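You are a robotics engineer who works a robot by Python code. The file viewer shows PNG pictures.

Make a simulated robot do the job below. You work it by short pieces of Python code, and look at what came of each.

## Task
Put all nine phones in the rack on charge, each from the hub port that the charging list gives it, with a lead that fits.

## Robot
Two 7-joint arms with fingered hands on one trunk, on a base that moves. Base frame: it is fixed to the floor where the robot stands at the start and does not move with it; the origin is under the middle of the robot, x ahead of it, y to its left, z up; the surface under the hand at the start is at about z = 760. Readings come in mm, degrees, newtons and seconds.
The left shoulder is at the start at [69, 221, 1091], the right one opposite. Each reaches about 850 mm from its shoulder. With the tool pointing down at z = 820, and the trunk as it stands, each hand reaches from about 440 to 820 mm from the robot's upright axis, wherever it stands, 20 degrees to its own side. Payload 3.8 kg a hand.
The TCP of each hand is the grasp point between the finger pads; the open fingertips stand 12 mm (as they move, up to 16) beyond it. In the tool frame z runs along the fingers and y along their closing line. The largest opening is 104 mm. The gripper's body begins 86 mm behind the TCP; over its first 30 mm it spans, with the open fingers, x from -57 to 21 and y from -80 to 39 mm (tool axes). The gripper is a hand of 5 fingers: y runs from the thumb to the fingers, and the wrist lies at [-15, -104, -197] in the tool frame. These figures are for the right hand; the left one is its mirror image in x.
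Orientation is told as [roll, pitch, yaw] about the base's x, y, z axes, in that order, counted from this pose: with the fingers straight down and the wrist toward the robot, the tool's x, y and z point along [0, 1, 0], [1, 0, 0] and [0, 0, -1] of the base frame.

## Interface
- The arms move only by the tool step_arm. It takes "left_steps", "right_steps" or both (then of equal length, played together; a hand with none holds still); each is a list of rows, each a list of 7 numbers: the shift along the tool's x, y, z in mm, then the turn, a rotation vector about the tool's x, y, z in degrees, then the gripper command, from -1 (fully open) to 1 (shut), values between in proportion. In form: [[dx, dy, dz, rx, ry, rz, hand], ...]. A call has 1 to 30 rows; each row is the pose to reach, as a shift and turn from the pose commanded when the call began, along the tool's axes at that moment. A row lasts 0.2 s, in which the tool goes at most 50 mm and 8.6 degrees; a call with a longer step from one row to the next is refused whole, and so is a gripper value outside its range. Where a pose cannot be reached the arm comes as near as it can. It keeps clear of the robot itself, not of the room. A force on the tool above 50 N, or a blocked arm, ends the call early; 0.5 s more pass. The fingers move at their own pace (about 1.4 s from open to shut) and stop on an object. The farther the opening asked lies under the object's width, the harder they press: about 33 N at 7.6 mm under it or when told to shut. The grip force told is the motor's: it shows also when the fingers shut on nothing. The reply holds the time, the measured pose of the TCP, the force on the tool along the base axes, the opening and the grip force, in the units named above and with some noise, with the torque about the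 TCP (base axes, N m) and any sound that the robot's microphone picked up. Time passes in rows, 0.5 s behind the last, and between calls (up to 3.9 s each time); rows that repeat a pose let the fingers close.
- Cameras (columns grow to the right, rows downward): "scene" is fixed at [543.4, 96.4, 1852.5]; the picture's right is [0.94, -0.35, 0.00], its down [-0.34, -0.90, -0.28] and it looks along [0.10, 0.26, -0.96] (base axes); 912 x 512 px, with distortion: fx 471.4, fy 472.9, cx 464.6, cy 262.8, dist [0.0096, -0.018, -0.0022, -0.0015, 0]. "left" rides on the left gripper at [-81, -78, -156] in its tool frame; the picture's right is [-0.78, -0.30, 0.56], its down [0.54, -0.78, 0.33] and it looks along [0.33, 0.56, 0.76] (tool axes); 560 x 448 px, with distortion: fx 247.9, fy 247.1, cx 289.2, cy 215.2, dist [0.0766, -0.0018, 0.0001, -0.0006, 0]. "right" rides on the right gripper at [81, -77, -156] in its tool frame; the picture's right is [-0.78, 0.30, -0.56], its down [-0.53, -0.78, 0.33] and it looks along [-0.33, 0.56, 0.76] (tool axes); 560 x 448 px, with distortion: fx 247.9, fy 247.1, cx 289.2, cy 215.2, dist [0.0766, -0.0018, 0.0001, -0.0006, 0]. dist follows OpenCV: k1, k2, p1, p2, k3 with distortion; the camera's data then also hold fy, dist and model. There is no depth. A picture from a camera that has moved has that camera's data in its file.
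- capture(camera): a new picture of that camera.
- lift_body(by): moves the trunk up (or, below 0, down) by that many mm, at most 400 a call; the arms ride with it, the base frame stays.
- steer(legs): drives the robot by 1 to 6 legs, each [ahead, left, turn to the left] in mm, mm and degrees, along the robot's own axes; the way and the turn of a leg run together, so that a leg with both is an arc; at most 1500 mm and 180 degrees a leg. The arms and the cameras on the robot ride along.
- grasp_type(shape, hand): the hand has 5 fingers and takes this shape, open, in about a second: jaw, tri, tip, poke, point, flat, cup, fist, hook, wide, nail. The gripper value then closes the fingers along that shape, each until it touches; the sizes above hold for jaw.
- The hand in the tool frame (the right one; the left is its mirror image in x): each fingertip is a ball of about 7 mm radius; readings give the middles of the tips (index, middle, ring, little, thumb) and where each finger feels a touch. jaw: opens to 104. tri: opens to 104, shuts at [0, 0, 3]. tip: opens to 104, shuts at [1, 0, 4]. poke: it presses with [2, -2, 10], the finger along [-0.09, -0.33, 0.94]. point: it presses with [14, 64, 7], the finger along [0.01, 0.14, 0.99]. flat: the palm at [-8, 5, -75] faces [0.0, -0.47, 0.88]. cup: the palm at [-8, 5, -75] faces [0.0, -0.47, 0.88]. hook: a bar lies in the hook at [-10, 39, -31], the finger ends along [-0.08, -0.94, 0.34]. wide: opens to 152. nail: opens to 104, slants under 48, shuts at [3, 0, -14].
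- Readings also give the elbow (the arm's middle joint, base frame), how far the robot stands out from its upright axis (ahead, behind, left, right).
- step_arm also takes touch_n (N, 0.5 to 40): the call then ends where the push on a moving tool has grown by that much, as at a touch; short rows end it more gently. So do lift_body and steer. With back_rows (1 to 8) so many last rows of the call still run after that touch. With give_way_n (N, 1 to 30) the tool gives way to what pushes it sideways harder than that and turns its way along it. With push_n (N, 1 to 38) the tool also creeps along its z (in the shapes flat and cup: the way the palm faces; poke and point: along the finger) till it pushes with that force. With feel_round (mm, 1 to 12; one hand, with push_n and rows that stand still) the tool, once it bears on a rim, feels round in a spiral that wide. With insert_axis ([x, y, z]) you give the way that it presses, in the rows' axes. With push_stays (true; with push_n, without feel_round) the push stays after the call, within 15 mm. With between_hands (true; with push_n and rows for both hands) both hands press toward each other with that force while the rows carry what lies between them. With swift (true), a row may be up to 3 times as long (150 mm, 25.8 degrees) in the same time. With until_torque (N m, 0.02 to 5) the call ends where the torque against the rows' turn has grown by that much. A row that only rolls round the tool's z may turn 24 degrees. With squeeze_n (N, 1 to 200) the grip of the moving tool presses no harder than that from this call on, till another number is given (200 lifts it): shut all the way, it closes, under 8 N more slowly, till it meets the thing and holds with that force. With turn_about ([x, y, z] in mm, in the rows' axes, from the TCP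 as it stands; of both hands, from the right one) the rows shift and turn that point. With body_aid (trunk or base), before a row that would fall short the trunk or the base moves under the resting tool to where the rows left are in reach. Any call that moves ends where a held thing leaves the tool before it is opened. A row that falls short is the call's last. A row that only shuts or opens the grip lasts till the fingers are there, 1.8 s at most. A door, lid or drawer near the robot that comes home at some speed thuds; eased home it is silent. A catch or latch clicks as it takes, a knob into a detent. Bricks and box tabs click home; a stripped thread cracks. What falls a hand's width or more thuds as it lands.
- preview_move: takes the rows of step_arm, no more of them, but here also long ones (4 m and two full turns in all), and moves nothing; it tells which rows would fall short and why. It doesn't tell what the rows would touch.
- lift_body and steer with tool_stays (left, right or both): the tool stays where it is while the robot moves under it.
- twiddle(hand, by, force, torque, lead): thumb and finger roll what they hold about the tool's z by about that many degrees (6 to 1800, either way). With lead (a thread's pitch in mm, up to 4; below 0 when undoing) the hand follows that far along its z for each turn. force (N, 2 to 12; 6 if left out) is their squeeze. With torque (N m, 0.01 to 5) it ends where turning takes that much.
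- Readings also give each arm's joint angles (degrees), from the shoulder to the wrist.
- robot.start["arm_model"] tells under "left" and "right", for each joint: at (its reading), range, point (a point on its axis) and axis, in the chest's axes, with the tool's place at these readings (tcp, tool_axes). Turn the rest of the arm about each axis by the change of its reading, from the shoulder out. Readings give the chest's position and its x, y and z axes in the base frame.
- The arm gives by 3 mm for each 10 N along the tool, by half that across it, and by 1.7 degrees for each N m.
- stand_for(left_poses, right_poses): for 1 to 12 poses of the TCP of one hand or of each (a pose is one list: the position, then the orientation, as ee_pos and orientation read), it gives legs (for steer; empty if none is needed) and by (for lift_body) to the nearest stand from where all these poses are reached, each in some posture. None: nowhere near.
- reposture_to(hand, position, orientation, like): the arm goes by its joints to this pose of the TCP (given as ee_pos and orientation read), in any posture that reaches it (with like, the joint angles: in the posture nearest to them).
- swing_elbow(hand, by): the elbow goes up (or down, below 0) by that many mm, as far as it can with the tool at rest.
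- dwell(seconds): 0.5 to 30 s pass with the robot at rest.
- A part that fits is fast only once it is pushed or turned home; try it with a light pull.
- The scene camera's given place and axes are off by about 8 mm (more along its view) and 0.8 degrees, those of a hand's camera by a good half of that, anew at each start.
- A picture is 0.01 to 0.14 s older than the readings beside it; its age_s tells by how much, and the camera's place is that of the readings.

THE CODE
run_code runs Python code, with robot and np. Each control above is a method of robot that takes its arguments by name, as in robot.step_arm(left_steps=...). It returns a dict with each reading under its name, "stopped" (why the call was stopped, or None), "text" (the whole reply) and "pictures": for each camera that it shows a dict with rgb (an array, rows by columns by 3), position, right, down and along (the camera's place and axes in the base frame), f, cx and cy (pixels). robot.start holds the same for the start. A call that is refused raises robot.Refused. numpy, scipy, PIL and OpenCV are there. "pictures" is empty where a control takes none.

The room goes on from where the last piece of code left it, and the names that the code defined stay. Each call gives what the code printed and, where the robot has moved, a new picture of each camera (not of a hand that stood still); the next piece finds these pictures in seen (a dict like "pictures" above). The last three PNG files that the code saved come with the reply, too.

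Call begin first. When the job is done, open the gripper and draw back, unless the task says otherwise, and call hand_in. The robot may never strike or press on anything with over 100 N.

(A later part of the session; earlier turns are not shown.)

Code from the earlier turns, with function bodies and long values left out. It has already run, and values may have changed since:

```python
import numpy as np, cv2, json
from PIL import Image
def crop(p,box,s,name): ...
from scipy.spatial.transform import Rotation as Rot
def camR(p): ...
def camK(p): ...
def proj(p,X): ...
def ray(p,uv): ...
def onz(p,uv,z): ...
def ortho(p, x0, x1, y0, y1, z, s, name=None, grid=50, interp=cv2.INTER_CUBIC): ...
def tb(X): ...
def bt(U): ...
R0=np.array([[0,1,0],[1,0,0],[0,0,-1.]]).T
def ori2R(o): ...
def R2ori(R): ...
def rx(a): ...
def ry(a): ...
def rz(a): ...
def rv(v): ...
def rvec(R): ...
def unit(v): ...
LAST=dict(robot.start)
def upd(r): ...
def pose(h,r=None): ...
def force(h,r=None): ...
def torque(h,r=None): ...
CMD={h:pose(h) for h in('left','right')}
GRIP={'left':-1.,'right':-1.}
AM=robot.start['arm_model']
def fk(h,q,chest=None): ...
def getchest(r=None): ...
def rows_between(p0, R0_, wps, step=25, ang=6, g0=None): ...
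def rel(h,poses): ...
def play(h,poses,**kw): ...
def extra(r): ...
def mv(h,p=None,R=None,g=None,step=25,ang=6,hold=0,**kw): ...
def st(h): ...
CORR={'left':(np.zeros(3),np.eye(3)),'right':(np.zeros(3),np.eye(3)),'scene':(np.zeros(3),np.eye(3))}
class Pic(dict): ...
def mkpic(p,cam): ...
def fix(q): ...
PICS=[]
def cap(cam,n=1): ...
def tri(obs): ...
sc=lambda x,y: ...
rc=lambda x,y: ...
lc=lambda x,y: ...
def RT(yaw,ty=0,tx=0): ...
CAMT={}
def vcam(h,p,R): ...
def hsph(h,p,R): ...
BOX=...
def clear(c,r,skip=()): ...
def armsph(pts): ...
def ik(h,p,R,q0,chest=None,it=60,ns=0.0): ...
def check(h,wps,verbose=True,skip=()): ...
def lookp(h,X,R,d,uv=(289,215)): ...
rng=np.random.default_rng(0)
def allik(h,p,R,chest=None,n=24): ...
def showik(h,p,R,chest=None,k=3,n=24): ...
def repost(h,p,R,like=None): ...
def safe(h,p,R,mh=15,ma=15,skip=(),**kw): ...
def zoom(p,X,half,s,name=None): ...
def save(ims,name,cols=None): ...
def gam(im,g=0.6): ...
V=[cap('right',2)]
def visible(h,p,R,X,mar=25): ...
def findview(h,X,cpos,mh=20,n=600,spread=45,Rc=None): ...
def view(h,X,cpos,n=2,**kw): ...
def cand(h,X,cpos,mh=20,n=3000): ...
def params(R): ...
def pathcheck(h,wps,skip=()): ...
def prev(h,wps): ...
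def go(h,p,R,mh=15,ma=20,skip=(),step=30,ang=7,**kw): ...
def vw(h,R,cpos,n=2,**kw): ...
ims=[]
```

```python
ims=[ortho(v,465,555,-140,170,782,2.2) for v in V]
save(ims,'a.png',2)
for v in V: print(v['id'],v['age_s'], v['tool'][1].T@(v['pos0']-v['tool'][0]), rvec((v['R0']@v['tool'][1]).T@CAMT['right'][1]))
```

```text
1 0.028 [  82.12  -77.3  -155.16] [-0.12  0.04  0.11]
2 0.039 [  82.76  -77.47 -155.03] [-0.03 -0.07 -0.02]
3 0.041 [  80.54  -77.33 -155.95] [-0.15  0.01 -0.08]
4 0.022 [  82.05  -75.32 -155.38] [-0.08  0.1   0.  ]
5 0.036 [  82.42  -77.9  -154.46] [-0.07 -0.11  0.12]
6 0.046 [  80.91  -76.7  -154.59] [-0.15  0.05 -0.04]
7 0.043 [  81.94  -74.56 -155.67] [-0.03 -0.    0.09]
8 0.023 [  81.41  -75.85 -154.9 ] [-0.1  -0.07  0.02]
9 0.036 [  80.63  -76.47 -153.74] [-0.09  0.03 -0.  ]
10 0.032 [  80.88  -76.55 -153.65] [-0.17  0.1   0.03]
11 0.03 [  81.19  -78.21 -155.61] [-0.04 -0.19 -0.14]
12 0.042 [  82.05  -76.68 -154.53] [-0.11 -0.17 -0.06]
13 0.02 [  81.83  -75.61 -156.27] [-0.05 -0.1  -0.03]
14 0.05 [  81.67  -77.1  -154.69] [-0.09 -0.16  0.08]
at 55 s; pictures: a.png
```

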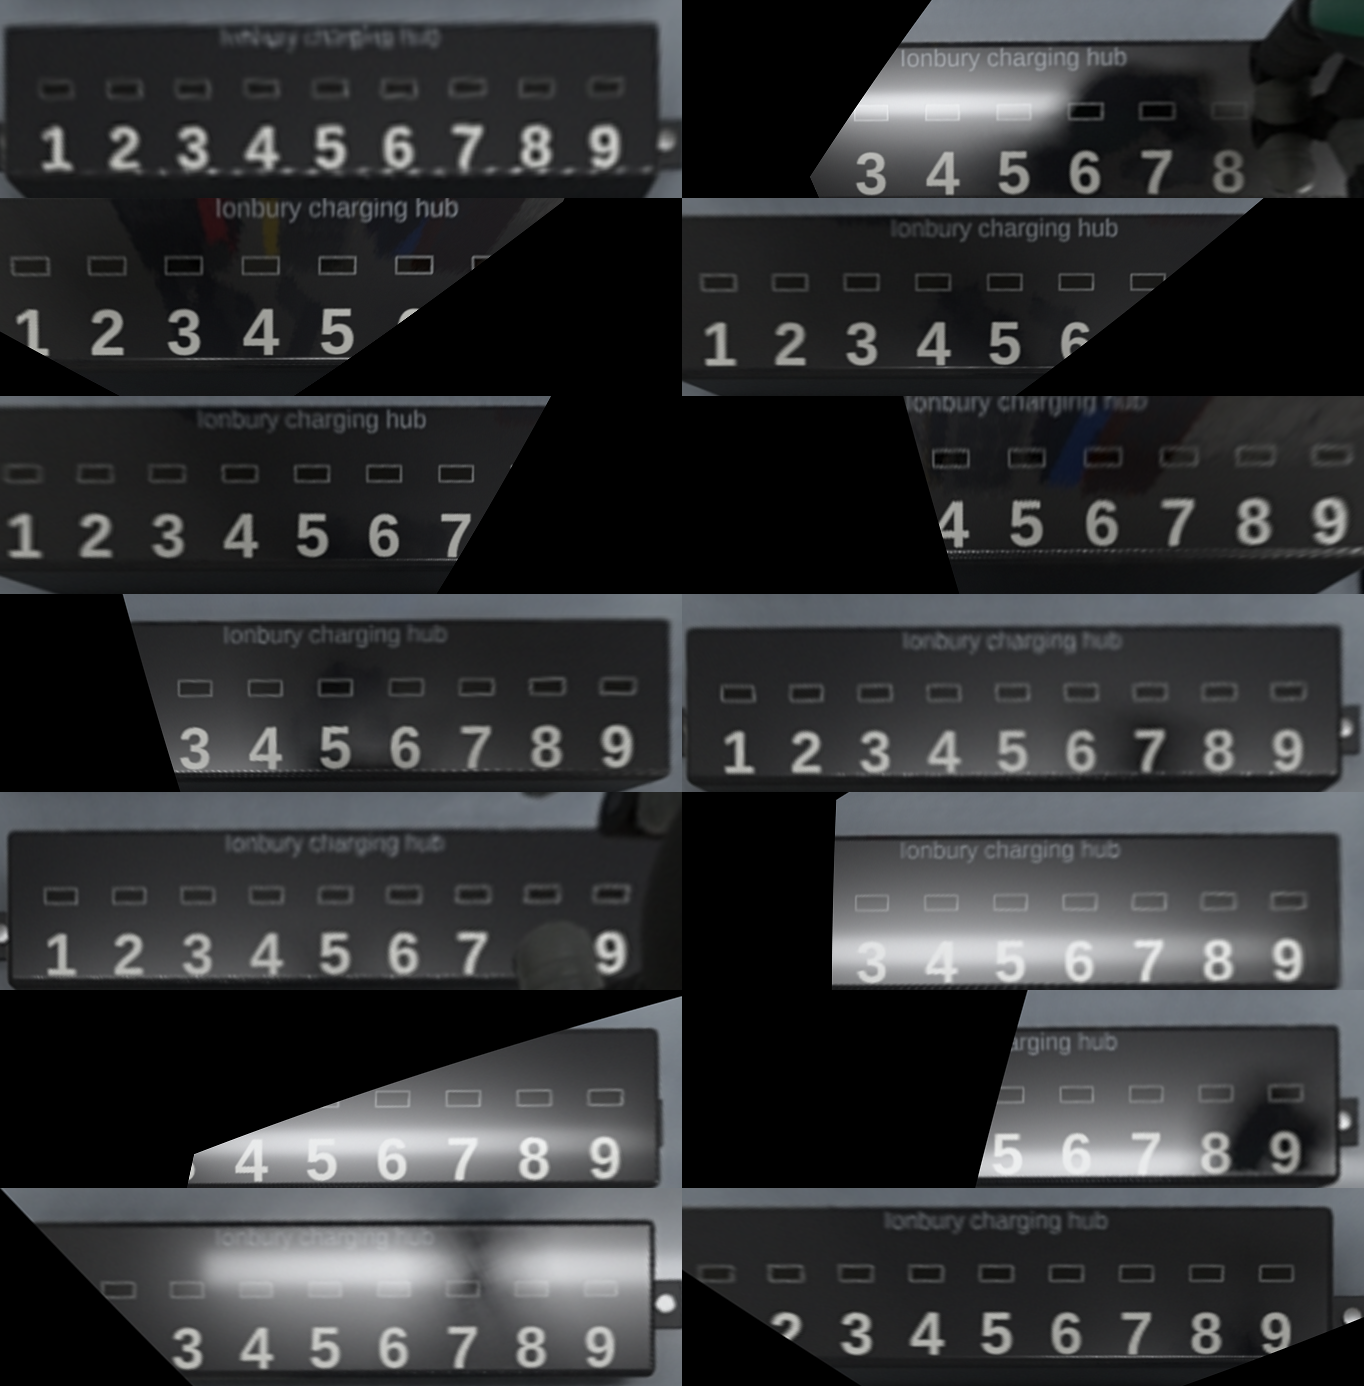

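```python
from scipy.optimize import least_squares
from scipy import ndimage as ndi
def patch(p,X,hu,hv,s,eu=(1,0,0),ev=(0,1,0),color=False):
    a=np.arange(-int(hu*s),int(hu*s)+1)/s; b=np.arange(-int(hv*s),int(hv*s)+1)/s
    G=np.asarray(X,float)-a[:,None,None]*np.array(eu,float)-b[None,:,None]*np.array(ev,float)
    uv=np.nan_to_num(proj(p,G),nan=-100).astype(np.float32)
    ok=(uv[...,0]>2)&(uv[...,0]<p['rgb'].shape[1]-3)&(uv[...,1]>2)&(uv[...,1]<p['rgb'].shape[0]-3)
    src=p['rgb'] if color else p['rgb'].astype(np.float32).mean(2)
    return cv2.remap(src,uv[...,0],uv[...,1],cv2.INTER_CUBIC),ok
def bp(im,s,lo=0.4,hi=3): return cv2.GaussianBlur(im,(0,0),lo*s)-cv2.GaussianBlur(im,(0,0),hi*s)
def peak(m):
    i,j=np.unravel_index(m.argmax(),m.shape); di=dj=0
    if 0<i<m.shape[0]-1: di=0.5*(m[i-1,j]-m[i+1,j])/(m[i-1,j]-2*m[i,j]+m[i+1,j])
    if 0<j<m.shape[1]-1: dj=0.5*(m[i,j-1]-m[i,j+1])/(m[i,j-1]-2*m[i,j]+m[i,j+1])
    return i+di-(m.shape[0]-1)/2,j+dj-(m.shape[1]-1)/2,m[i,j]
def match(p,X,tpl,s,srch,lo=0.4,hi=3):
    hu=(tpl.shape[0]-1)/2/s+srch; hv=(tpl.shape[1]-1)/2/s+srch
    im,ok=patch(p,X,hu+1e-6,hv+1e-6,s); m=cv2.matchTemplate(bp(im,s,lo,hi),tpl,cv2.TM_CCOEFF_NORMED)
    di,dj,c=peak(m); Y=np.asarray(X,float)-np.array([di,dj,0])/s
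    _,ok=patch(p,Y,hu-srch,hv-srch,1)
    return Y,(c if ok.all() else 0)
v8=V[7]; 
D0=[proj(v8,[555-(752-594)/2.2,170-(738-682+68.7*k)/2.2,782]) for k in range(9)]
ZH=790
DG=np.array([onz(v8,uv,ZH) for uv in D0]); print(DG[[0,8]])
s=4
TP=[bp(patch(v8,X,11,10,s)[0],s) for X in DG]
def collect(views,srch,thr=0.75):
    obs=[]
    for v in views:
        for k in range(len(DG)):
            Y,c=match(v,DG[k],TP[k],s,srch)
            if c>thr: obs.append((v,k,proj(v,Y),c))
    return obs
obs=collect(V,10,0.7); print(len(obs))
def camfrom(v,x,mode):
    q=dict(v)
    if mode=='cam': pos,Rc=v['pos0'],v['R0']
    else:
        tp,tR=v['tool']; pos=tp+tR@CAMT[v['cam']][0]; Rc=CAMT[v['cam']][1]@tR.T
    q['position']=pos+Rc.T@x[:3]; q['right'],q['down'],q['along']=rv(x[3:6])@Rc
    return q
def BA(obs,mode):
    def res(x):
        Xs=np.c_[x[7:].reshape(-1,2),np.full(len(DG),x[6])]
        cs={}; out=[]
        for v,k,uv,c in obs:
            if v['id'] not in cs: cs[v['id']]=camfrom(v,x,mode)
            out.append(proj(cs[v['id']],Xs[k])-uv)
        return np.concatenate(out)
    x0=np.r_[np.zeros(6),DG[0,2],DG[:,:2].ravel()]
    sol=least_squares(res,x0,loss='soft_l1',f_scale=1)
    e=sol.fun.reshape(-1,2); print(mode,sol.x[:7],'rms',np.sqrt((e**2).mean()))
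    ids=np.array([o[0]['id'] for o in obs]); print({int(i):e[ids==i].mean(0).round(1).tolist() for i in np.unique(ids)})
    return sol.x
xa=BA(obs,'cam');xb=BA(obs,'tool')
```

```text
[[ 480.48  140.68  790.  ]
 [ 480.48 -102.45  790.  ]]
83
cam [  1.35  -2.39  -0.54  -0.33   0.19  -0.04 796.3 ] rms 0.7593242352687838
{1: [1.0, 0.1], 2: [1.7, 1.0], 3: [-0.4, -0.4], 4: [0.3, 1.3], 5: [1.0, -0.9], 6: [-0.7, -0.3], 7: [-0.7, 1.6], 8: [-0.5, -0.3], 9: [-0.5, -0.4], 10: [-0.1, -0.3], 11: [-0.3, -0.5], 12: [0.1, -0.0], 13: [0.3, 0.6], 14: [-0.3, -0.3]}
tool [  2.04  -2.76   0.75  -0.49  -0.06  -0.12 796.34] rms 0.4998748211593533
{1: [0.2, 0.4], 2: [-0.2, 0.7], 3: [1.0, 0.1], 4: [-0.0, -1.3], 5: [-0.9, 0.2], 6: [-0.0, 0.1], 7: [0.5, -0.4], 8: [0.1, -0.4], 9: [-0.1, 0.1], 10: [0.3, 0.0], 11: [-0.4, -0.1], 12: [-0.1, 0.0], 13: [0.2, -0.5], 14: [-0.5, 0.9]}
at 55 s; pictures: none, as the robot has not moved
```

```python
def rd(h):
    c=cap(h); tp,tR=pose(h); print(LAST['t'],tp,params(tR),c['pos0'],tR.T@(c['pos0']-tp),LAST[h+'_joint angles'], fk(h,LAST[h+'_joint angles'])[0]-tp); return c
rd('right')
for i in range(2):
    upd(robot.dwell(seconds=1)); rd('right')
p0,R_=CMD['right']; print('cmd',p0,params(R_))
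for d in([0,0,10],[0,0,0],[-10,0,0],[0,0,0],[0,10,0],[0,0,0]):
    mv('right',p0+d); rd('right'); upd(robot.dwell(seconds=1)); rd('right')
```

```text
54.8 [559.25 -82.13 956.  ] [ 69.73 -39.8   -0.26] [ 380.76  -99.16 1022.3 ] [  81.67  -77.1  -154.69] [104.4, 23.5, -88.2, 102.7, 60.7, -48.6, -12.1] [ 0.4  -0.05  0.04]
55.8 [559.09 -82.28 956.1 ] [ 69.82 -39.8   -0.13] [ 380.69  -99.34 1022.5 ] [  81.61  -77.21 -154.6 ] [104.5, 23.4, -88.2, 102.7, 60.8, -48.7, -12.2] [0.11 0.69 0.52]
56.8 [559.05 -82.38 956.1 ] [ 69.82 -39.8   -0.13] [ 380.69  -99.34 1022.5 ] [  81.61  -77.11 -154.6 ] [104.4, 23.4, -88.2, 102.7, 60.8, -48.7, -12.2] [-0.11  0.77 -0.32]
cmd [559.62 -82.05 954.66] [ 70. -40.  -0.]
57.5 [558.73 -82.68 966.2 ] [ 69.92 -39.8   -0.13] [ 380.84  -98.65 1033.1 ] [  81.33  -75.73 -155.01] [105.3, 23.3, -87.4, 102.4, 62.3, -49.4, -13.0] [0.84 1.   0.64]
58.5 [558.8 -82.5 966.3] [ 69.82 -39.8   -0.13] [ 380.81  -98.43 1033.1 ] [  81.37  -76.01 -154.91] [105.3, 23.3, -87.4, 102.4, 62.3, -49.4, -12.9] [0.73 0.85 0.51]
59.1 [561.3  -80.84 955.1 ] [ 69.82 -39.8   -0.13] [ 379.75  -97.52 1021.9 ] [  83.74  -77.94 -156.89] [104.2, 23.3, -88.0, 102.6, 60.6, -48.9, -12.2] [-1.71 -0.8   0.58]
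60.1 [561.18 -80.59 955.2 ] [ 69.82 -39.8   -0.13] [ 379.47  -97.42 1022.  ] [  83.81  -78.14 -156.95] [104.2, 23.3, -88.0, 102.6, 60.7, -48.9, -12.2] [-1.97 -0.86  0.42]
60.8 [549.18 -82.35 955.6 ] [ 69.72 -40.    -0.13] [ 370.83  -97.83 1021.6 ] [  81.62  -76.   -154.82] [104.1, 24.4, -87.9, 105.1, 59.6, -49.6, -10.7] [ 0.17  1.12 -0.18]
61.8 [549.02 -82.82 955.5 ] [ 69.63 -39.8   -0.26] [ 370.73  -98.11 1021.7 ] [  81.95  -75.69 -154.79] [104.1, 24.5, -87.9, 105.1, 59.6, -49.6, -10.7] [ 0.6   0.62 -0.11]
62.5 [557.88 -83.87 956.2 ] [ 69.63 -39.8   -0.26] [ 381.98  -99.59 1021.5 ] [  80.69  -75.27 -152.56] [104.0, 23.4, -87.8, 102.6, 60.7, -49.0, -12.4] [ 1.57  1.56 -0.7 ]
63.5 [557.73 -83.71 956.2 ] [ 69.63 -39.8   -0.26] [ 381.8   -99.53 1021.4 ] [  80.75  -75.37 -152.49] [104.0, 23.4, -87.8, 102.7, 60.6, -49.0, -12.4] [ 1.31  1.85 -0.51]
64.2 [560.1  -72.34 955.9 ] [ 69.8 -40.1  -0. ] [ 380.67  -88.72 1021.9 ] [  81.96  -77.32 -155.3 ] [104.0, 21.7, -87.7, 102.1, 59.8, -49.6, -11.2] [-1.1   1.31  0.34]
65.2 [559.34 -72.07 956.  ] [ 69.8 -39.9  -0. ] [ 379.84  -87.78 1022.5 ] [  82.42  -76.73 -155.6 ] [103.9, 21.7, -87.7, 102.0, 59.8, -49.6, -11.3] [ 0.07  0.57 -0.54]
65.8 [560.33 -83.26 956.4 ] [ 69.72 -39.9   -0.13] [ 381.11  -97.58 1023.  ] [  82.43  -75.21 -155.91] [103.8, 23.2, -87.5, 102.5, 60.6, -49.2, -12.6] [-0.68  0.6   0.53]
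66.8 [559.42 -81.66 955.7 ] [ 69.8 -39.9  -0. ] [ 381.41  -98.22 1022.6 ] [  80.86  -77.01 -154.81] [103.9, 23.2, -87.5, 102.5, 60.6, -49.2, -12.5] [ 0.39 -0.79  2.01]
at 67 s; pictures: scene
```

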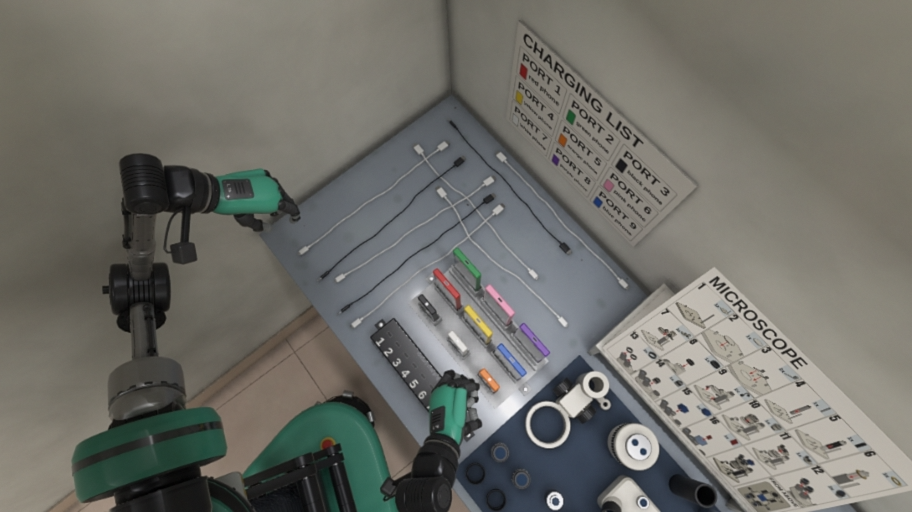

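```python
# mean nominal mount from many pictures
def meanmount(h):
    L=[v for v in PICS if v['cam']==h]
    t=np.mean([v['tool'][1].T@(v['pos0']-v['tool'][0]) for v in L],0)
    Rm=Rot.from_matrix([v['R0']@v['tool'][1] for v in L]).mean().as_matrix(); return t,Rm
CAMT['right']=meanmount('right'); print(CAMT['right'][0])
CAMT['right']=(np.array([81,-77.,-156])*0.4+0.6*CAMT['right'][0],CAMT['right'][1])
def nominal(v):
    if 'tool' not in v: return v['pos0'],v['R0']
    tp,tR=v['tool']; t,Rm=CAMT[v['cam']]
    Rc=Rot.from_matrix([v['R0'],Rm@tR.T]).mean().as_matrix()
    return 0.5*(v['pos0']+tp+tR@t),Rc
def fix(q):
    dt,dR=CORR[q['cam']]; pos,Rn=nominal(q)
    q['position']=pos+Rn.T@dt+q.get('dp',0); q['right'],q['down'],q['along']=dR@Rn
    return q
def BA2(obs,h,fixmap=False):
    views={o[0]['id']:o[0] for o in obs}; ids=sorted(views); nom={i:nominal(views[i]) for i in ids}
    grp={i:(np.array([o[1] for o in obs if o[0]['id']==i]),np.array([o[2] for o in obs if o[0]['id']==i])) for i in ids}
    n=len(DG)
    def res(x):
        Xs=DG if fixmap else np.c_[x[7:7+2*n].reshape(-1,2),np.full(n,x[6])]; dp=x[7+2*n:].reshape(-1,6); out=[]
        for j,i in enumerate(ids):
            q=dict(views[i]); pos,Rn=nom[i]; q['position']=pos+Rn.T@x[:3]+dp[j,:3]; q['right'],q['down'],q['along']=rv(x[3:6]+dp[j,3:])@Rn
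            out.append((proj(q,Xs[grp[i][0]])-grp[i][1]).ravel()/0.15)
        return np.concatenate(out+[(dp/[.55,.55,.55,.06,.06,.06]).ravel(),x[:3]/4,x[3:6]/0.6])
    x0=np.r_[np.zeros(6),DG[0,2],DG[:,:2].ravel(),np.zeros(6*len(ids))]
    sol=least_squares(res,x0,loss='soft_l1',f_scale=2); x=sol.x
    cov=np.linalg.pinv(sol.jac.T@sol.jac)
    print(x[:7],'sd',np.sqrt(np.diag(cov))[:7],'rms px',0.15*np.sqrt((sol.fun[:2*len(obs)]**2).mean()))
    dp=x[7+2*n:].reshape(-1,6); print('dp rms',np.sqrt((dp**2).mean(0)))
    CORR[h]=(x[:3],rv(x[3:6]))
    for j,i in enumerate(ids): views[i]['dp']=dp[j,:3]
    for v in PICS: fix(v)
    return np.c_[x[7:7+2*n].reshape(-1,2),np.full(n,x[6])]
for it in range(3):
    DG=BA2(obs,'right')
    TP=[]
    for k in range(9):
        L=[]
        for v in V:
            im,ok=patch(v,DG[k],17,16,s)
            if any(o[0] is v and o[1]==k and o[3]>0.8 for o in obs) or v is v8:
                b=bp(im,s)[24:-24,24:-24]; L.append(b/b.std())
        TP.append(np.mean(L,0).astype(np.float32))
    obs=collect(V,3,0.85); print(len(obs))
DG=BA2(obs,'right'); print(DG)
acc=0;w=0
for v in V:
    im,ok=patch(v,[510,15,DG[0,2]],45,150,4); b=bp(im,4,0.2,2)
    if v['id'] in(3,4,5,6,7,8,14): ok=ndi.binary_erosion(ok,iterations=20); acc=acc+b*ok; w=w+ok
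HUBIM=acc/np.maximum(w,1)
Image.fromarray(np.clip(128+HUBIM*3,0,255).astype(np.uint8)).save('a.png')
```

```text
[  81.73  -76.58 -154.95]
[  1.12  -2.77  -0.27  -0.25   0.24  -0.03 795.85] sd [0.5  0.5  0.47 0.1  0.08 0.1  0.66] rms px 0.052041795963820775
dp rms [0.25 0.21 0.25 0.02 0.02 0.03]
78
[  1.17  -2.58  -0.36  -0.29   0.21  -0.   795.88] sd [0.5  0.5  0.47 0.1  0.08 0.1  0.66] rms px 0.038757414432182086
dp rms [0.23 0.22 0.23 0.02 0.02 0.02]
77
[  1.18  -2.55  -0.32  -0.29   0.21  -0.   795.92] sd [0.5  0.51 0.47 0.1  0.08 0.1  0.66] rms px 0.03799285217215022
dp rms [0.23 0.22 0.24 0.02 0.02 0.02]
77
[  1.2   -2.54  -0.33  -0.3    0.21   0.01 795.93] sd [0.5  0.51 0.47 0.1  0.08 0.1  0.66] rms px 0.03852655308386435
dp rms [0.23 0.22 0.24 0.01 0.02 0.02]
[[479.63 143.03 795.93]
 [479.79 112.99 795.93]
 [479.83  82.76 795.93]
 [479.89  52.76 795.93]
 [480.05  22.83 795.93]
 [480.1   -7.03 795.93]
 [480.34 -37.11 795.93]
 [480.25 -66.97 795.93]
 [480.39 -96.55 795.93]]
at 67 s; pictures: a.png
```

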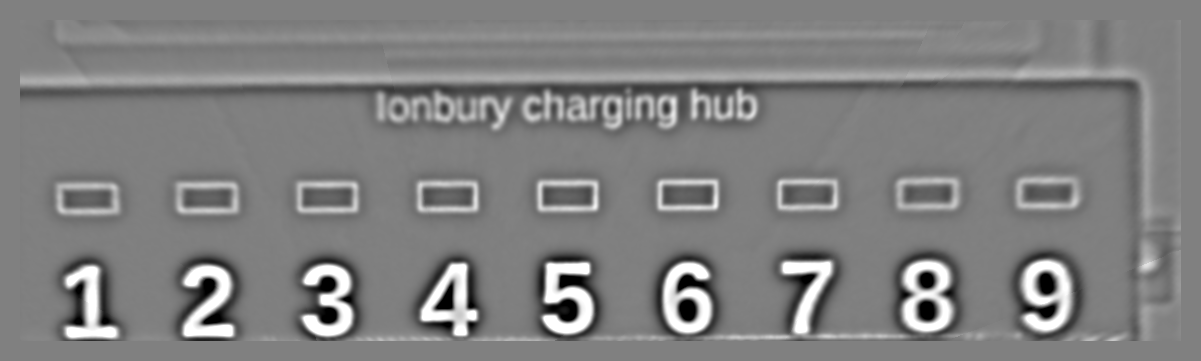

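```python
def recttpl(s,w,h,lw,pad=3):
    a=np.arange(-int((h/2+pad)*s),int((h/2+pad)*s)+1)/s;b=np.arange(-int((w/2+pad)*s),int((w/2+pad)*s)+1)/s
    d=np.maximum(np.abs(a)[:,None]-h/2,np.abs(b)[None,:]-w/2); return np.exp(-(d/lw)**2/2).astype(np.float32)
tp_=recttpl(4,14.4,6.8,0.5); PORT=[]
for k in range(9):
    ci,cj=196,int(87+120*k); sub=HUBIM[ci-40:ci+41,cj-55:cj+56].astype(np.float32)
    di,dj,c=peak(cv2.matchTemplate(sub,tp_,cv2.TM_CCOEFF_NORMED)); PORT.append([555-(ci+di)/4,165-(cj+dj)/4,DG[0,2]])
PORT=np.array(PORT); print(PORT)
k=np.arange(9); PORT=np.stack([np.polyval(np.polyfit(k,PORT[:,i],1),k) for i in range(3)],1); print(PORT[[0,8]])
SOCK={'black':[610,123,878],'white':[610,23,878],'orange':[610,-77,878],'red':[666,123,916],'yellow':[666,23,916],'blue':[666,-77,916],'green':[722,123,945],'pink':[722,23,945],'purple':[722,-77,945]}
ims=[]
for v in V:
    if v['id'] in(1,8,9,10,13,14,5):
        ims.append(np.vstack([gam(patch(v,SOCK[n],16,20,4.5,color=True)[0],0.7) for n in SOCK]))
save(ims,'a.png')
```

```text
[[505.42 143.19 795.93]
 [505.64 113.3  795.93]
 [505.82  83.27 795.93]
 [505.99  53.23 795.93]
 [506.16  23.19 795.93]
 [506.38  -6.86 795.93]
 [506.47 -36.79 795.93]
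 [506.67 -66.83 795.93]
 [506.88 -96.81 795.93]]
[[505.45 143.25 795.93]
 [506.87 -96.83 795.93]]
at 67 s; pictures: a.png
```

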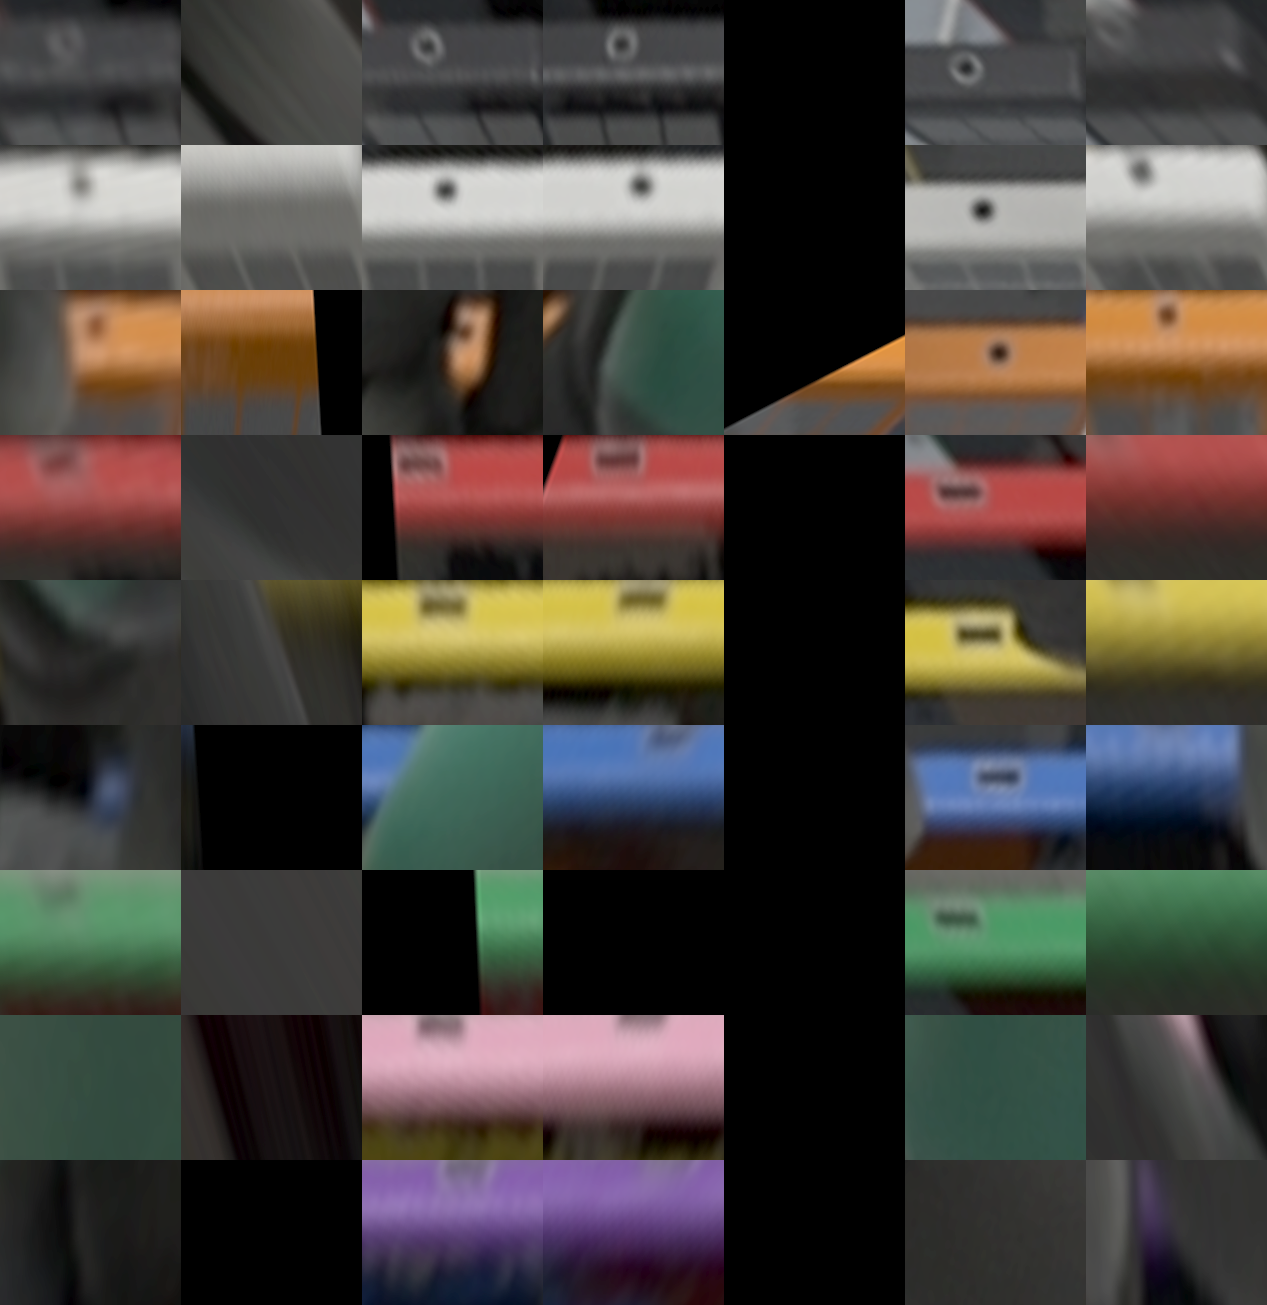

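```python
BOX.update({'hub':([470,-120,760],[535,166,797]),'row1':([602,-110,760],[618,155,886]),'row2':([659,-120,760],[672,168,926]),'row3':([715,-120,760],[728,168,956])})
def pl(p,R): return [*map(float,bt(p)),*map(float,R2ori(R))]
for nm,h,L in [('R A E','right',[([905,205,765],RT(90,-35))]),('R A A','right',[([913,430,765],RT(90,-35))]),('R I','right',[([1007,-130,765],RT(0,0))]),('R ph','right',[([720,23,985],RT(90,-45))]),('L A','left',[([905,205,765],RT(-90,-35))]),('L I','left',[([1008,309,765],RT(0,0))])]:
    r=robot.stand_for(**{h+'_poses':[pl(*a) for a in L]}); print(nm,r['text'].replace('\n',' '))
R=RT(60,-50,15); c=vw('right',R,[215,-120,800],n=1); st('right')
```

```text
R A E legs: [[225.0, 225.0, 0.0], [0.0, 0.0, 15.0]] by: -100.0
R A A legs: [[75.0, 225.0, 0.0], [0.0, 0.0, 60.0]] by: -100.0
R I legs: [[225.0, 150.0, 0.0], [0.0, 0.0, 30.0]] by: -100.0
R ph legs: [[75.0, 150.0, 0.0]] by: 0.0
L A legs: [[225.0, 225.0, 0.0]] by: -100.0
L I legs: [[225.0, 150.0, 0.0]] by: -100.0
NOT MOVED [(None, (8.1, 'table', 1), (170.7, 'micro2', 11)), (np.float64(955.663785653914), (8.1, 'table', 1), (174.6, 'micro2', 11)), (1000, (8.1, 'table', 1), (174.6, 'micro2', 11)), (1050, (8.1, 'table', 1), (174.6, 'micro2', 11))]
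right p [559.42 -81.66 955.7 ] F [ 0.85 -0.3  -0.3 ] gap 30.8 gf 0.1 tips [2.1, 23.2, -13.0] [2.1, -23.9, -14.5] q [104, 23, -88, 102, 61, -49, -12] elb [ 225. -410. 1100.]
at 67 s; pictures: scene
```

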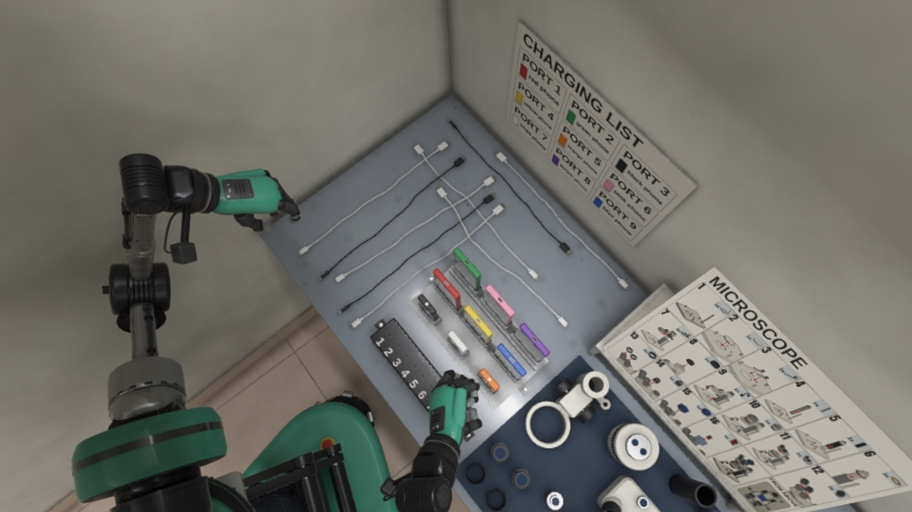

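```python
for R,cp in((RT(60,-50,15),[190,-140,800]),(RT(60,-45,15),[200,-160,850]),(RT(60,-40,15),[220,-160,900])):
    c=vw('right',R,cp,n=1); st('right')
    if c: break
if c: Image.fromarray(gam(c['rgb'])).resize((1120,896),Image.BICUBIC).save('a.png')
```

```text
right p [ 363.6  -201.67  753.6 ] F [-0.6   0.11  0.6 ] gap 30.8 gf 0.0 tips [2.1, 23.2, -13.0] [2.1, -23.9, -14.5] q [80, 44, -113, 136, -4, -76, 24] elb [ 124. -475.  994.]
at 70 s; pictures: scene, right, a.png
```

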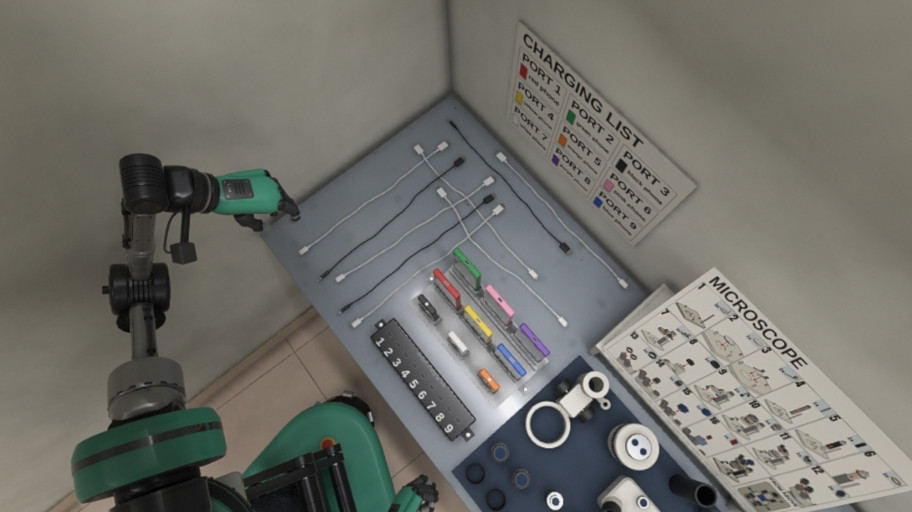

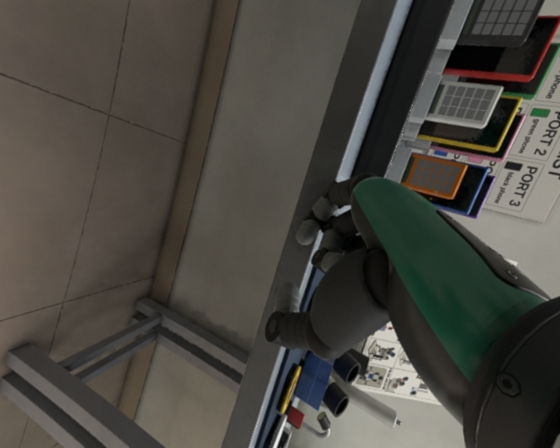

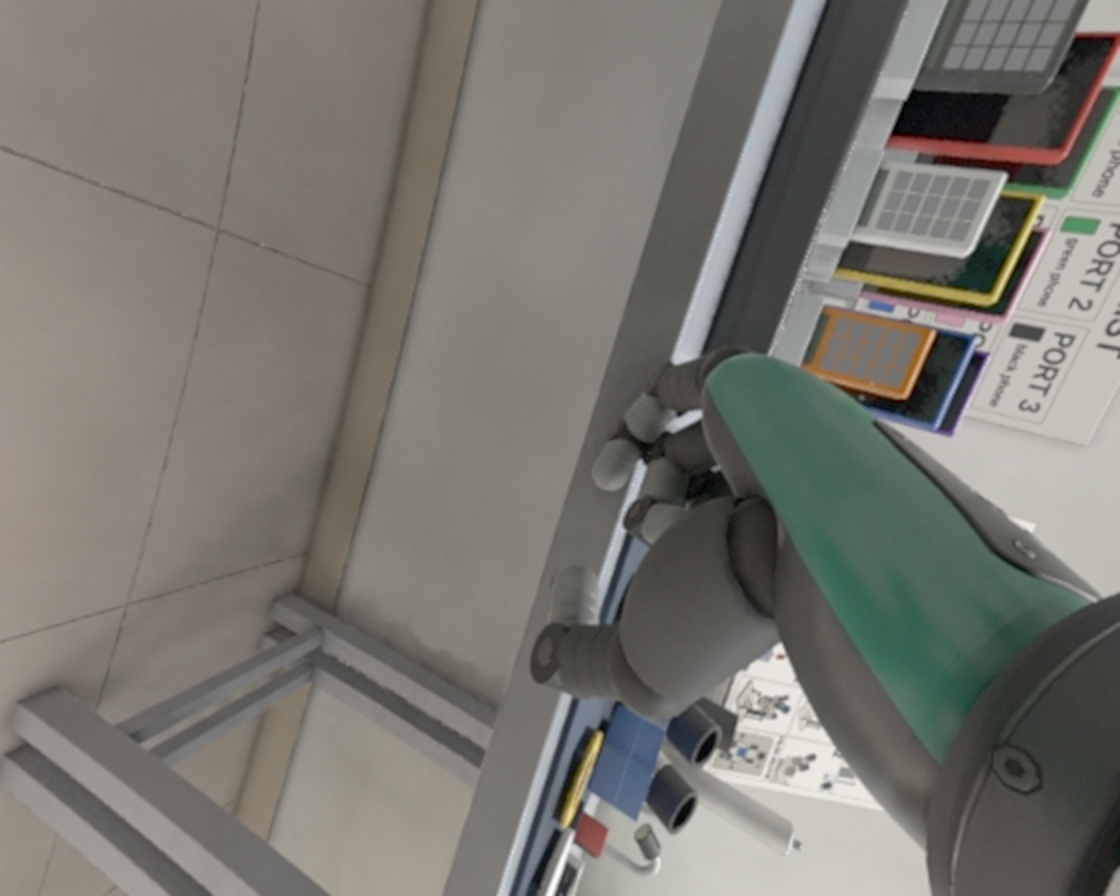

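```python
V.pop()
BOX['self']=([-250,-200,0],[200,200,1400])
f=findview('right',[50,0,720],[380,-330,980],mh=30,n=3000,spread=70)
print(f)
if f:
    r=go('right',f[0],f[1]); st('right'); c=cap('right'); 
    Image.fromarray(gam(c['rgb'])).resize((1120,896),Image.BICUBIC).save('a.png')
del BOX['self']
```

```text
None
at 70 s; pictures: scene
```

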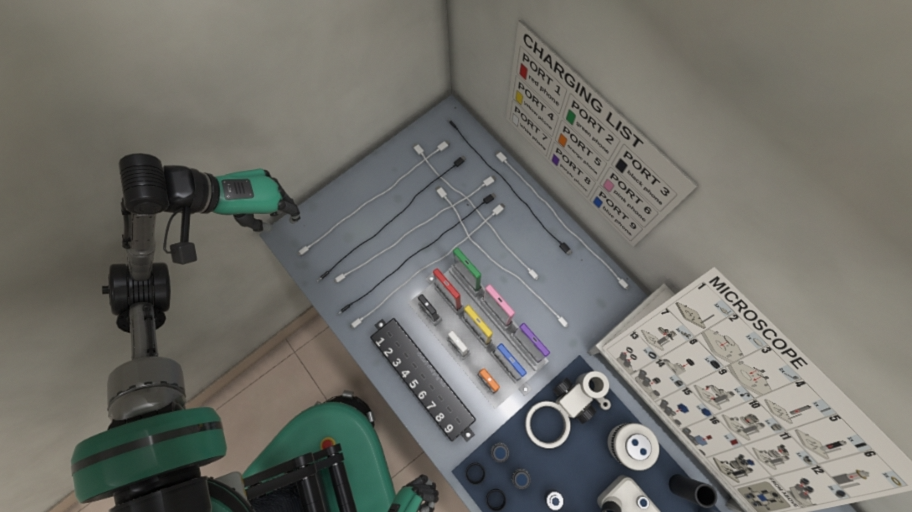

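```python
q0=np.array(LAST['right_joint angles']); rg=np.array(AM['right']['range']); out=[]
for i in range(6000):
    q=np.clip(q0+rng.normal(size=7)*[20,20,20,20,50,40,60],rg[:,0]+12,rg[:,1]-12)
    p,R,pts,_=fk('right',q)
    cs,rs=hsph('right',p,R)
    if np.hypot(cs[:,0],cs[:,1]).min()<290 or clear(cs,rs)[0]<40 or cs[:,2].min()<800: continue
    if visible('right',p,R,[50,0,720],70) is None: continue
    out.append((np.linalg.norm(rvec(CMD['right'][1].T@R)),p,R,q))
out.sort(key=lambda a:a[0]); print(len(out))
for a,p,R,q in out[:6]: print(round(a),p,params(R),vcam('right',p,R)['position'],q.round())
mv('right',CMD['right'][0]+[-10,0,120])
for a,p,R,q in out[:6]:
    r=go('right',p,R)
    if r: break
st('right'); c=cap('right')
```

```text
1
115 [ 292.77 -187.73  829.79] [-28.18  -6.01  50.34] [ 403.74 -135.96  978.05] [ 97.  41. -94. 115.  96. -93.  83.]
OFF by 57.8 0.4 right hand out of reach, approached as far as the arm can: row 3 (row 3: joint 4 at its end (1 is at the shoulder); short by 8.0 mm and 0.0 degrees) | right joints allow a turn about the tool's z of: [150.0, -210.0]
right p [ 290.77 -187.92  831.6 ] F [ 1.06 -0.59  0.6 ] gap 30.8 gf 0.0 tips [2.1, 23.2, -13.0] [2.1, -23.9, -14.5] q [86, 40, -82, 115, 91, -101, 84] elb [ 151. -468. 1030.]
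at 74 s; pictures: scene, right
```

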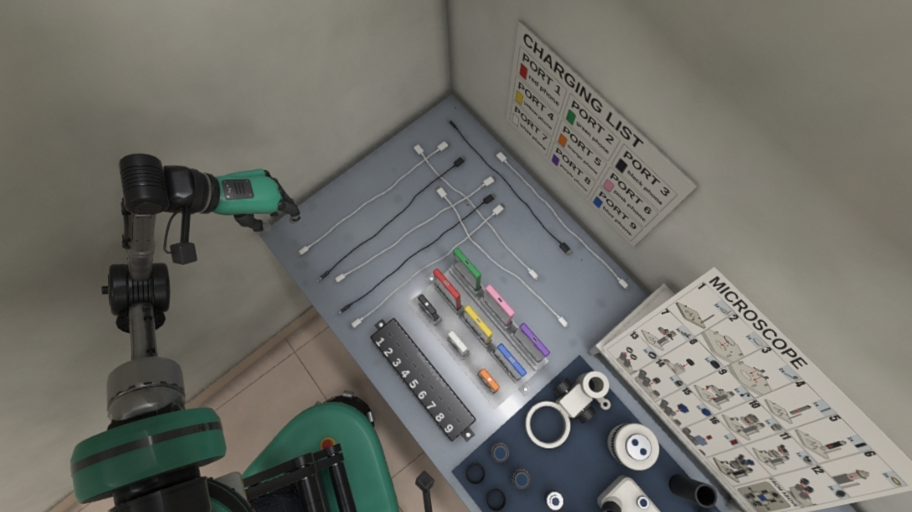

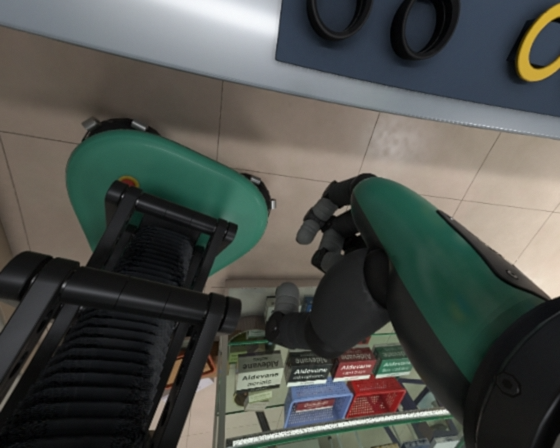

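```python
sN=cap('scene'); crop(sN,(200,380,420,512),5,'a.png'); crop(gam(c['rgb']),(0,100,300,448),3,'b.png')
for nm,o in {'bar1 left':[(c,(120,186)),(sN,(335,448))],'bar2 left':[(c,(25,262)),(sN,(308,453))],'estop':[(c,(128,181)),(sN,(327,443))]}.items():
    X,e=tri(o); print(nm,bt(X),e)
print(onz(c,[(213,288),(270,288),(470,330)],0)); print(onz(c,[(225,440),(450,410)],500))
print(onz(c,[(85,125),(110,118),(272,205),(66,175)],120))
```

```text
bar1 left [170.56 109.25 471.85] [1.1, 0.7]
bar2 left [171.31 115.88 704.6 ] [1.8, 0.8]
estop [103.66 132.99 296.31] [0.6, 0.5]
[[ -477.91  -126.21     0.  ]
 [ -483.42  -406.85     0.  ]
 [ -852.69 -1906.38    -0.  ]]
[[ -676.51  -214.38   500.  ]
 [ -696.99 -1164.43   500.  ]]
[[ 228.58  234.67  120.  ]
 [ 258.82  174.9   120.  ]
 [  35.85 -319.52  120.  ]
 [  75.77  300.37  120.  ]]
at 74 s; pictures: a.png, b.png
```

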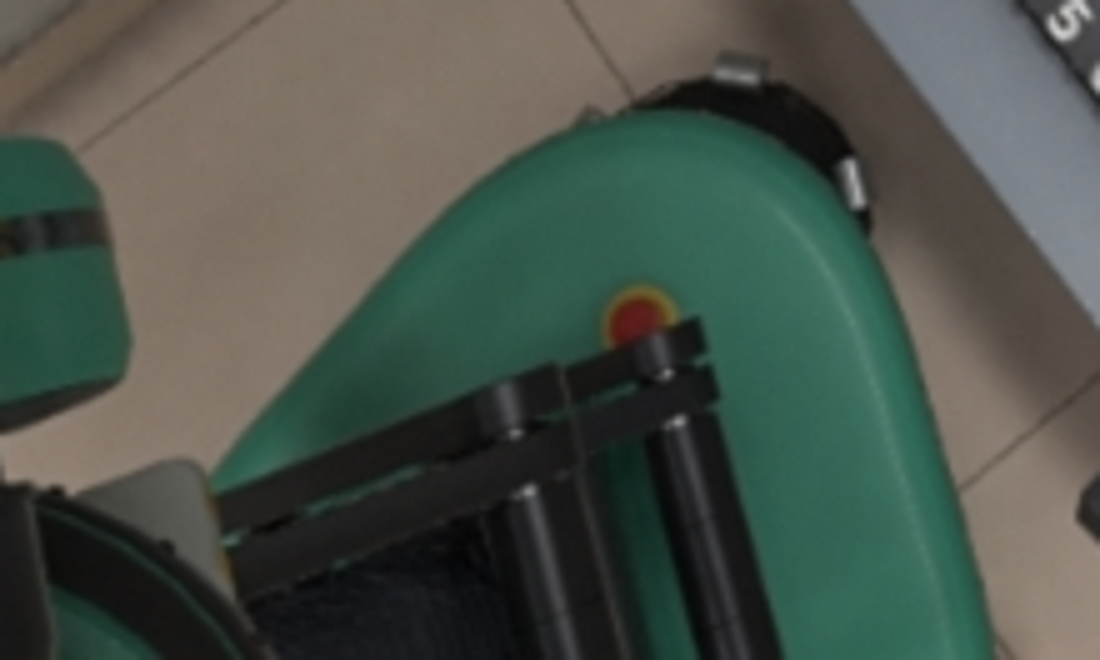

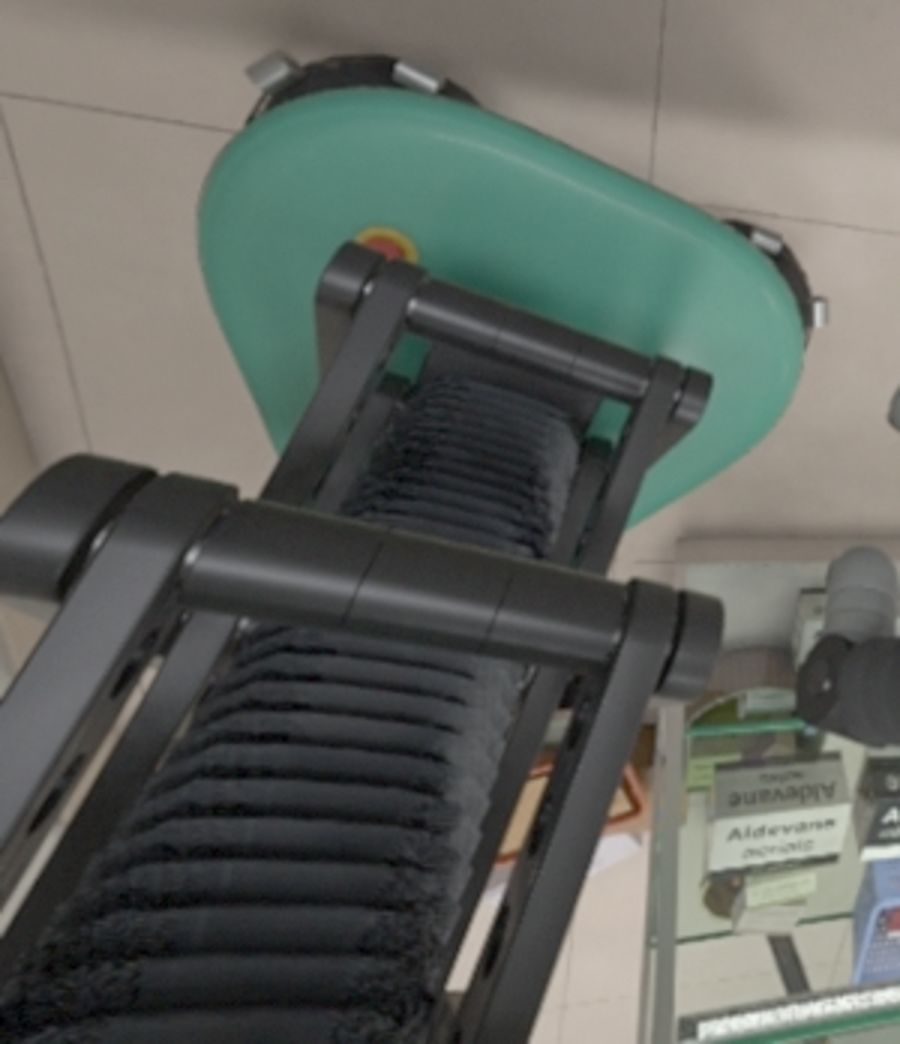

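```python
r=go('right',[430,-150,1040],RT(30,-20,10)); st('right')
for R in(RT(-20,0,-40),RT(-50,30,-20),RT(-40,20,-50),RT(-70,60,0)):
  for p in([480,150,1050],[480,80,1120]):
    print(params(R).round(),p)
    o=allik('left',p,R,n=30)
    o=[a for a in o if a[0]>12]; o.sort(key=lambda a:bt(a[2][3])[1])
    for m,q,pts in o[:2]: print('   ',round(m),q.round(),bt(pts[3]).round(),bt(pts[4]).round(),bt(pts[5]).round())
```

```text
right p [ 430.75 -148.81 1040.8 ] F [ 0.32  0.31 -0.2 ] gap 30.8 gf 0.1 tips [2.1, 23.2, -13.0] [2.1, -23.9, -14.5] q [112, 26, -74, 112, 75, -94, 30] elb [ 210. -419. 1152.]
[-20.   0. -40.] [480, 150, 1050]
[-20.   0. -40.] [480, 80, 1120]
[-50.  30. -20.] [480, 150, 1050]
[-50.  30. -20.] [480, 80, 1120]
[-40.  20. -50.] [480, 150, 1050]
[-40.  20. -50.] [480, 80, 1120]
[-70.  60.   0.] [480, 150, 1050]
[-70.  60.   0.] [480, 80, 1120]
at 77 s; pictures: scene, right
```

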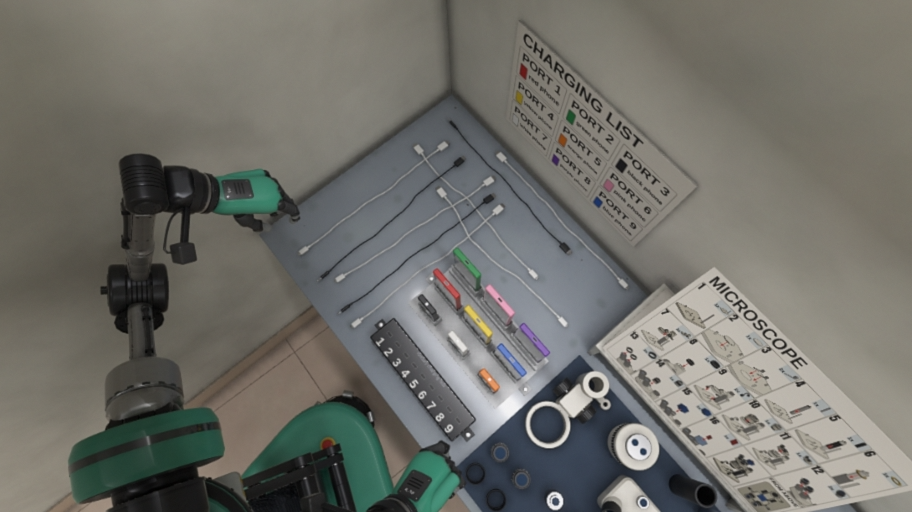

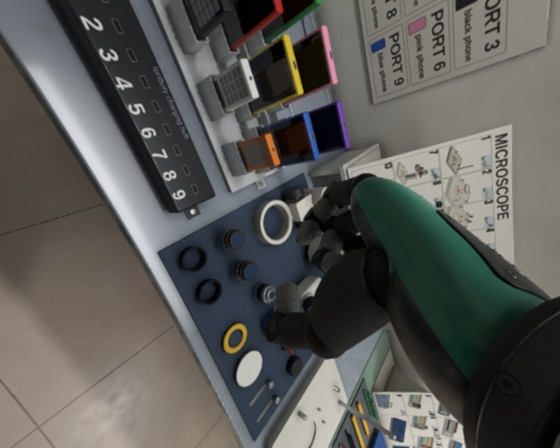

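```python
for q in([0,5,0,125,0,0,0],[-10,10,0,125,90,-40,0],[-20,10,10,125,90,-60,0],[-10,10,-15,125,90,-60,0],[20,10,0,120,90,-70,0],[0,10,-10,130,60,-50,0],[0,10,-10,130,90,-50,-40],[0,10,-10,130,90,-50,40]):
    p,R,pts,_=fk('left',q); print(q,p.round(),params(R).round(),'elb',bt(pts[3]).round(),'wr',bt(pts[5]).round(),'cam',bt(vcam('left',p,R)['position']).round())
```

```text
[0, 5, 0, 125, 0, 0, 0] [604.   5. 959.] [-21.   5. -76.] elb [ 39. 246. 804.] wr [351. 232. 906.] cam [398. 135. 912.]
[-10, 10, 0, 125, 90, -40, 0] [437. -93. 880.] [-78. -74. -67.] elb [-10. 271. 816.] wr [315. 243. 861.] cam [324. 190. 953.]
[-20, 10, 10, 125, 90, -60, 0] [372. -33. 803.] [-35. -76. -11.] elb [-57. 276. 835.] wr [271. 297. 832.] cam [288. 230. 914.]
[-10, 10, -15, 125, 90, -60, 0] [ 269. -161.  869.] [-111.  -78.  -66.] elb [-12. 263. 816.] wr [300. 162. 851.] cam [285. 113. 945.]
[20, 10, 0, 120, 90, -70, 0] [ 427. -126.  992.] [-96. -51. -57.] elb [139. 271. 814.] wr [415. 247. 992.] cam [ 368.  184. 1064.]
[0, 10, -10, 130, 60, -50, 0] [ 409. -154.  880.] [-65. -45. -42.] elb [ 39. 266. 806.] wr [335. 187. 926.] cam [314.  98. 981.]
[0, 10, -10, 130, 90, -50, -40] [ 367. -160.  941.] [-91. -24. -65.] elb [ 39. 266. 806.] wr [335. 187. 925.] cam [272. 112. 968.]
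[0, 10, -10, 130, 90, -50, 40] [ 364. -151.  989.] [130. -72. 164.] elb [ 39. 266. 806.] wr [335. 187. 925.] cam [ 365.  165. 1026.]
at 77 s; pictures: none, as the robot has not moved
```

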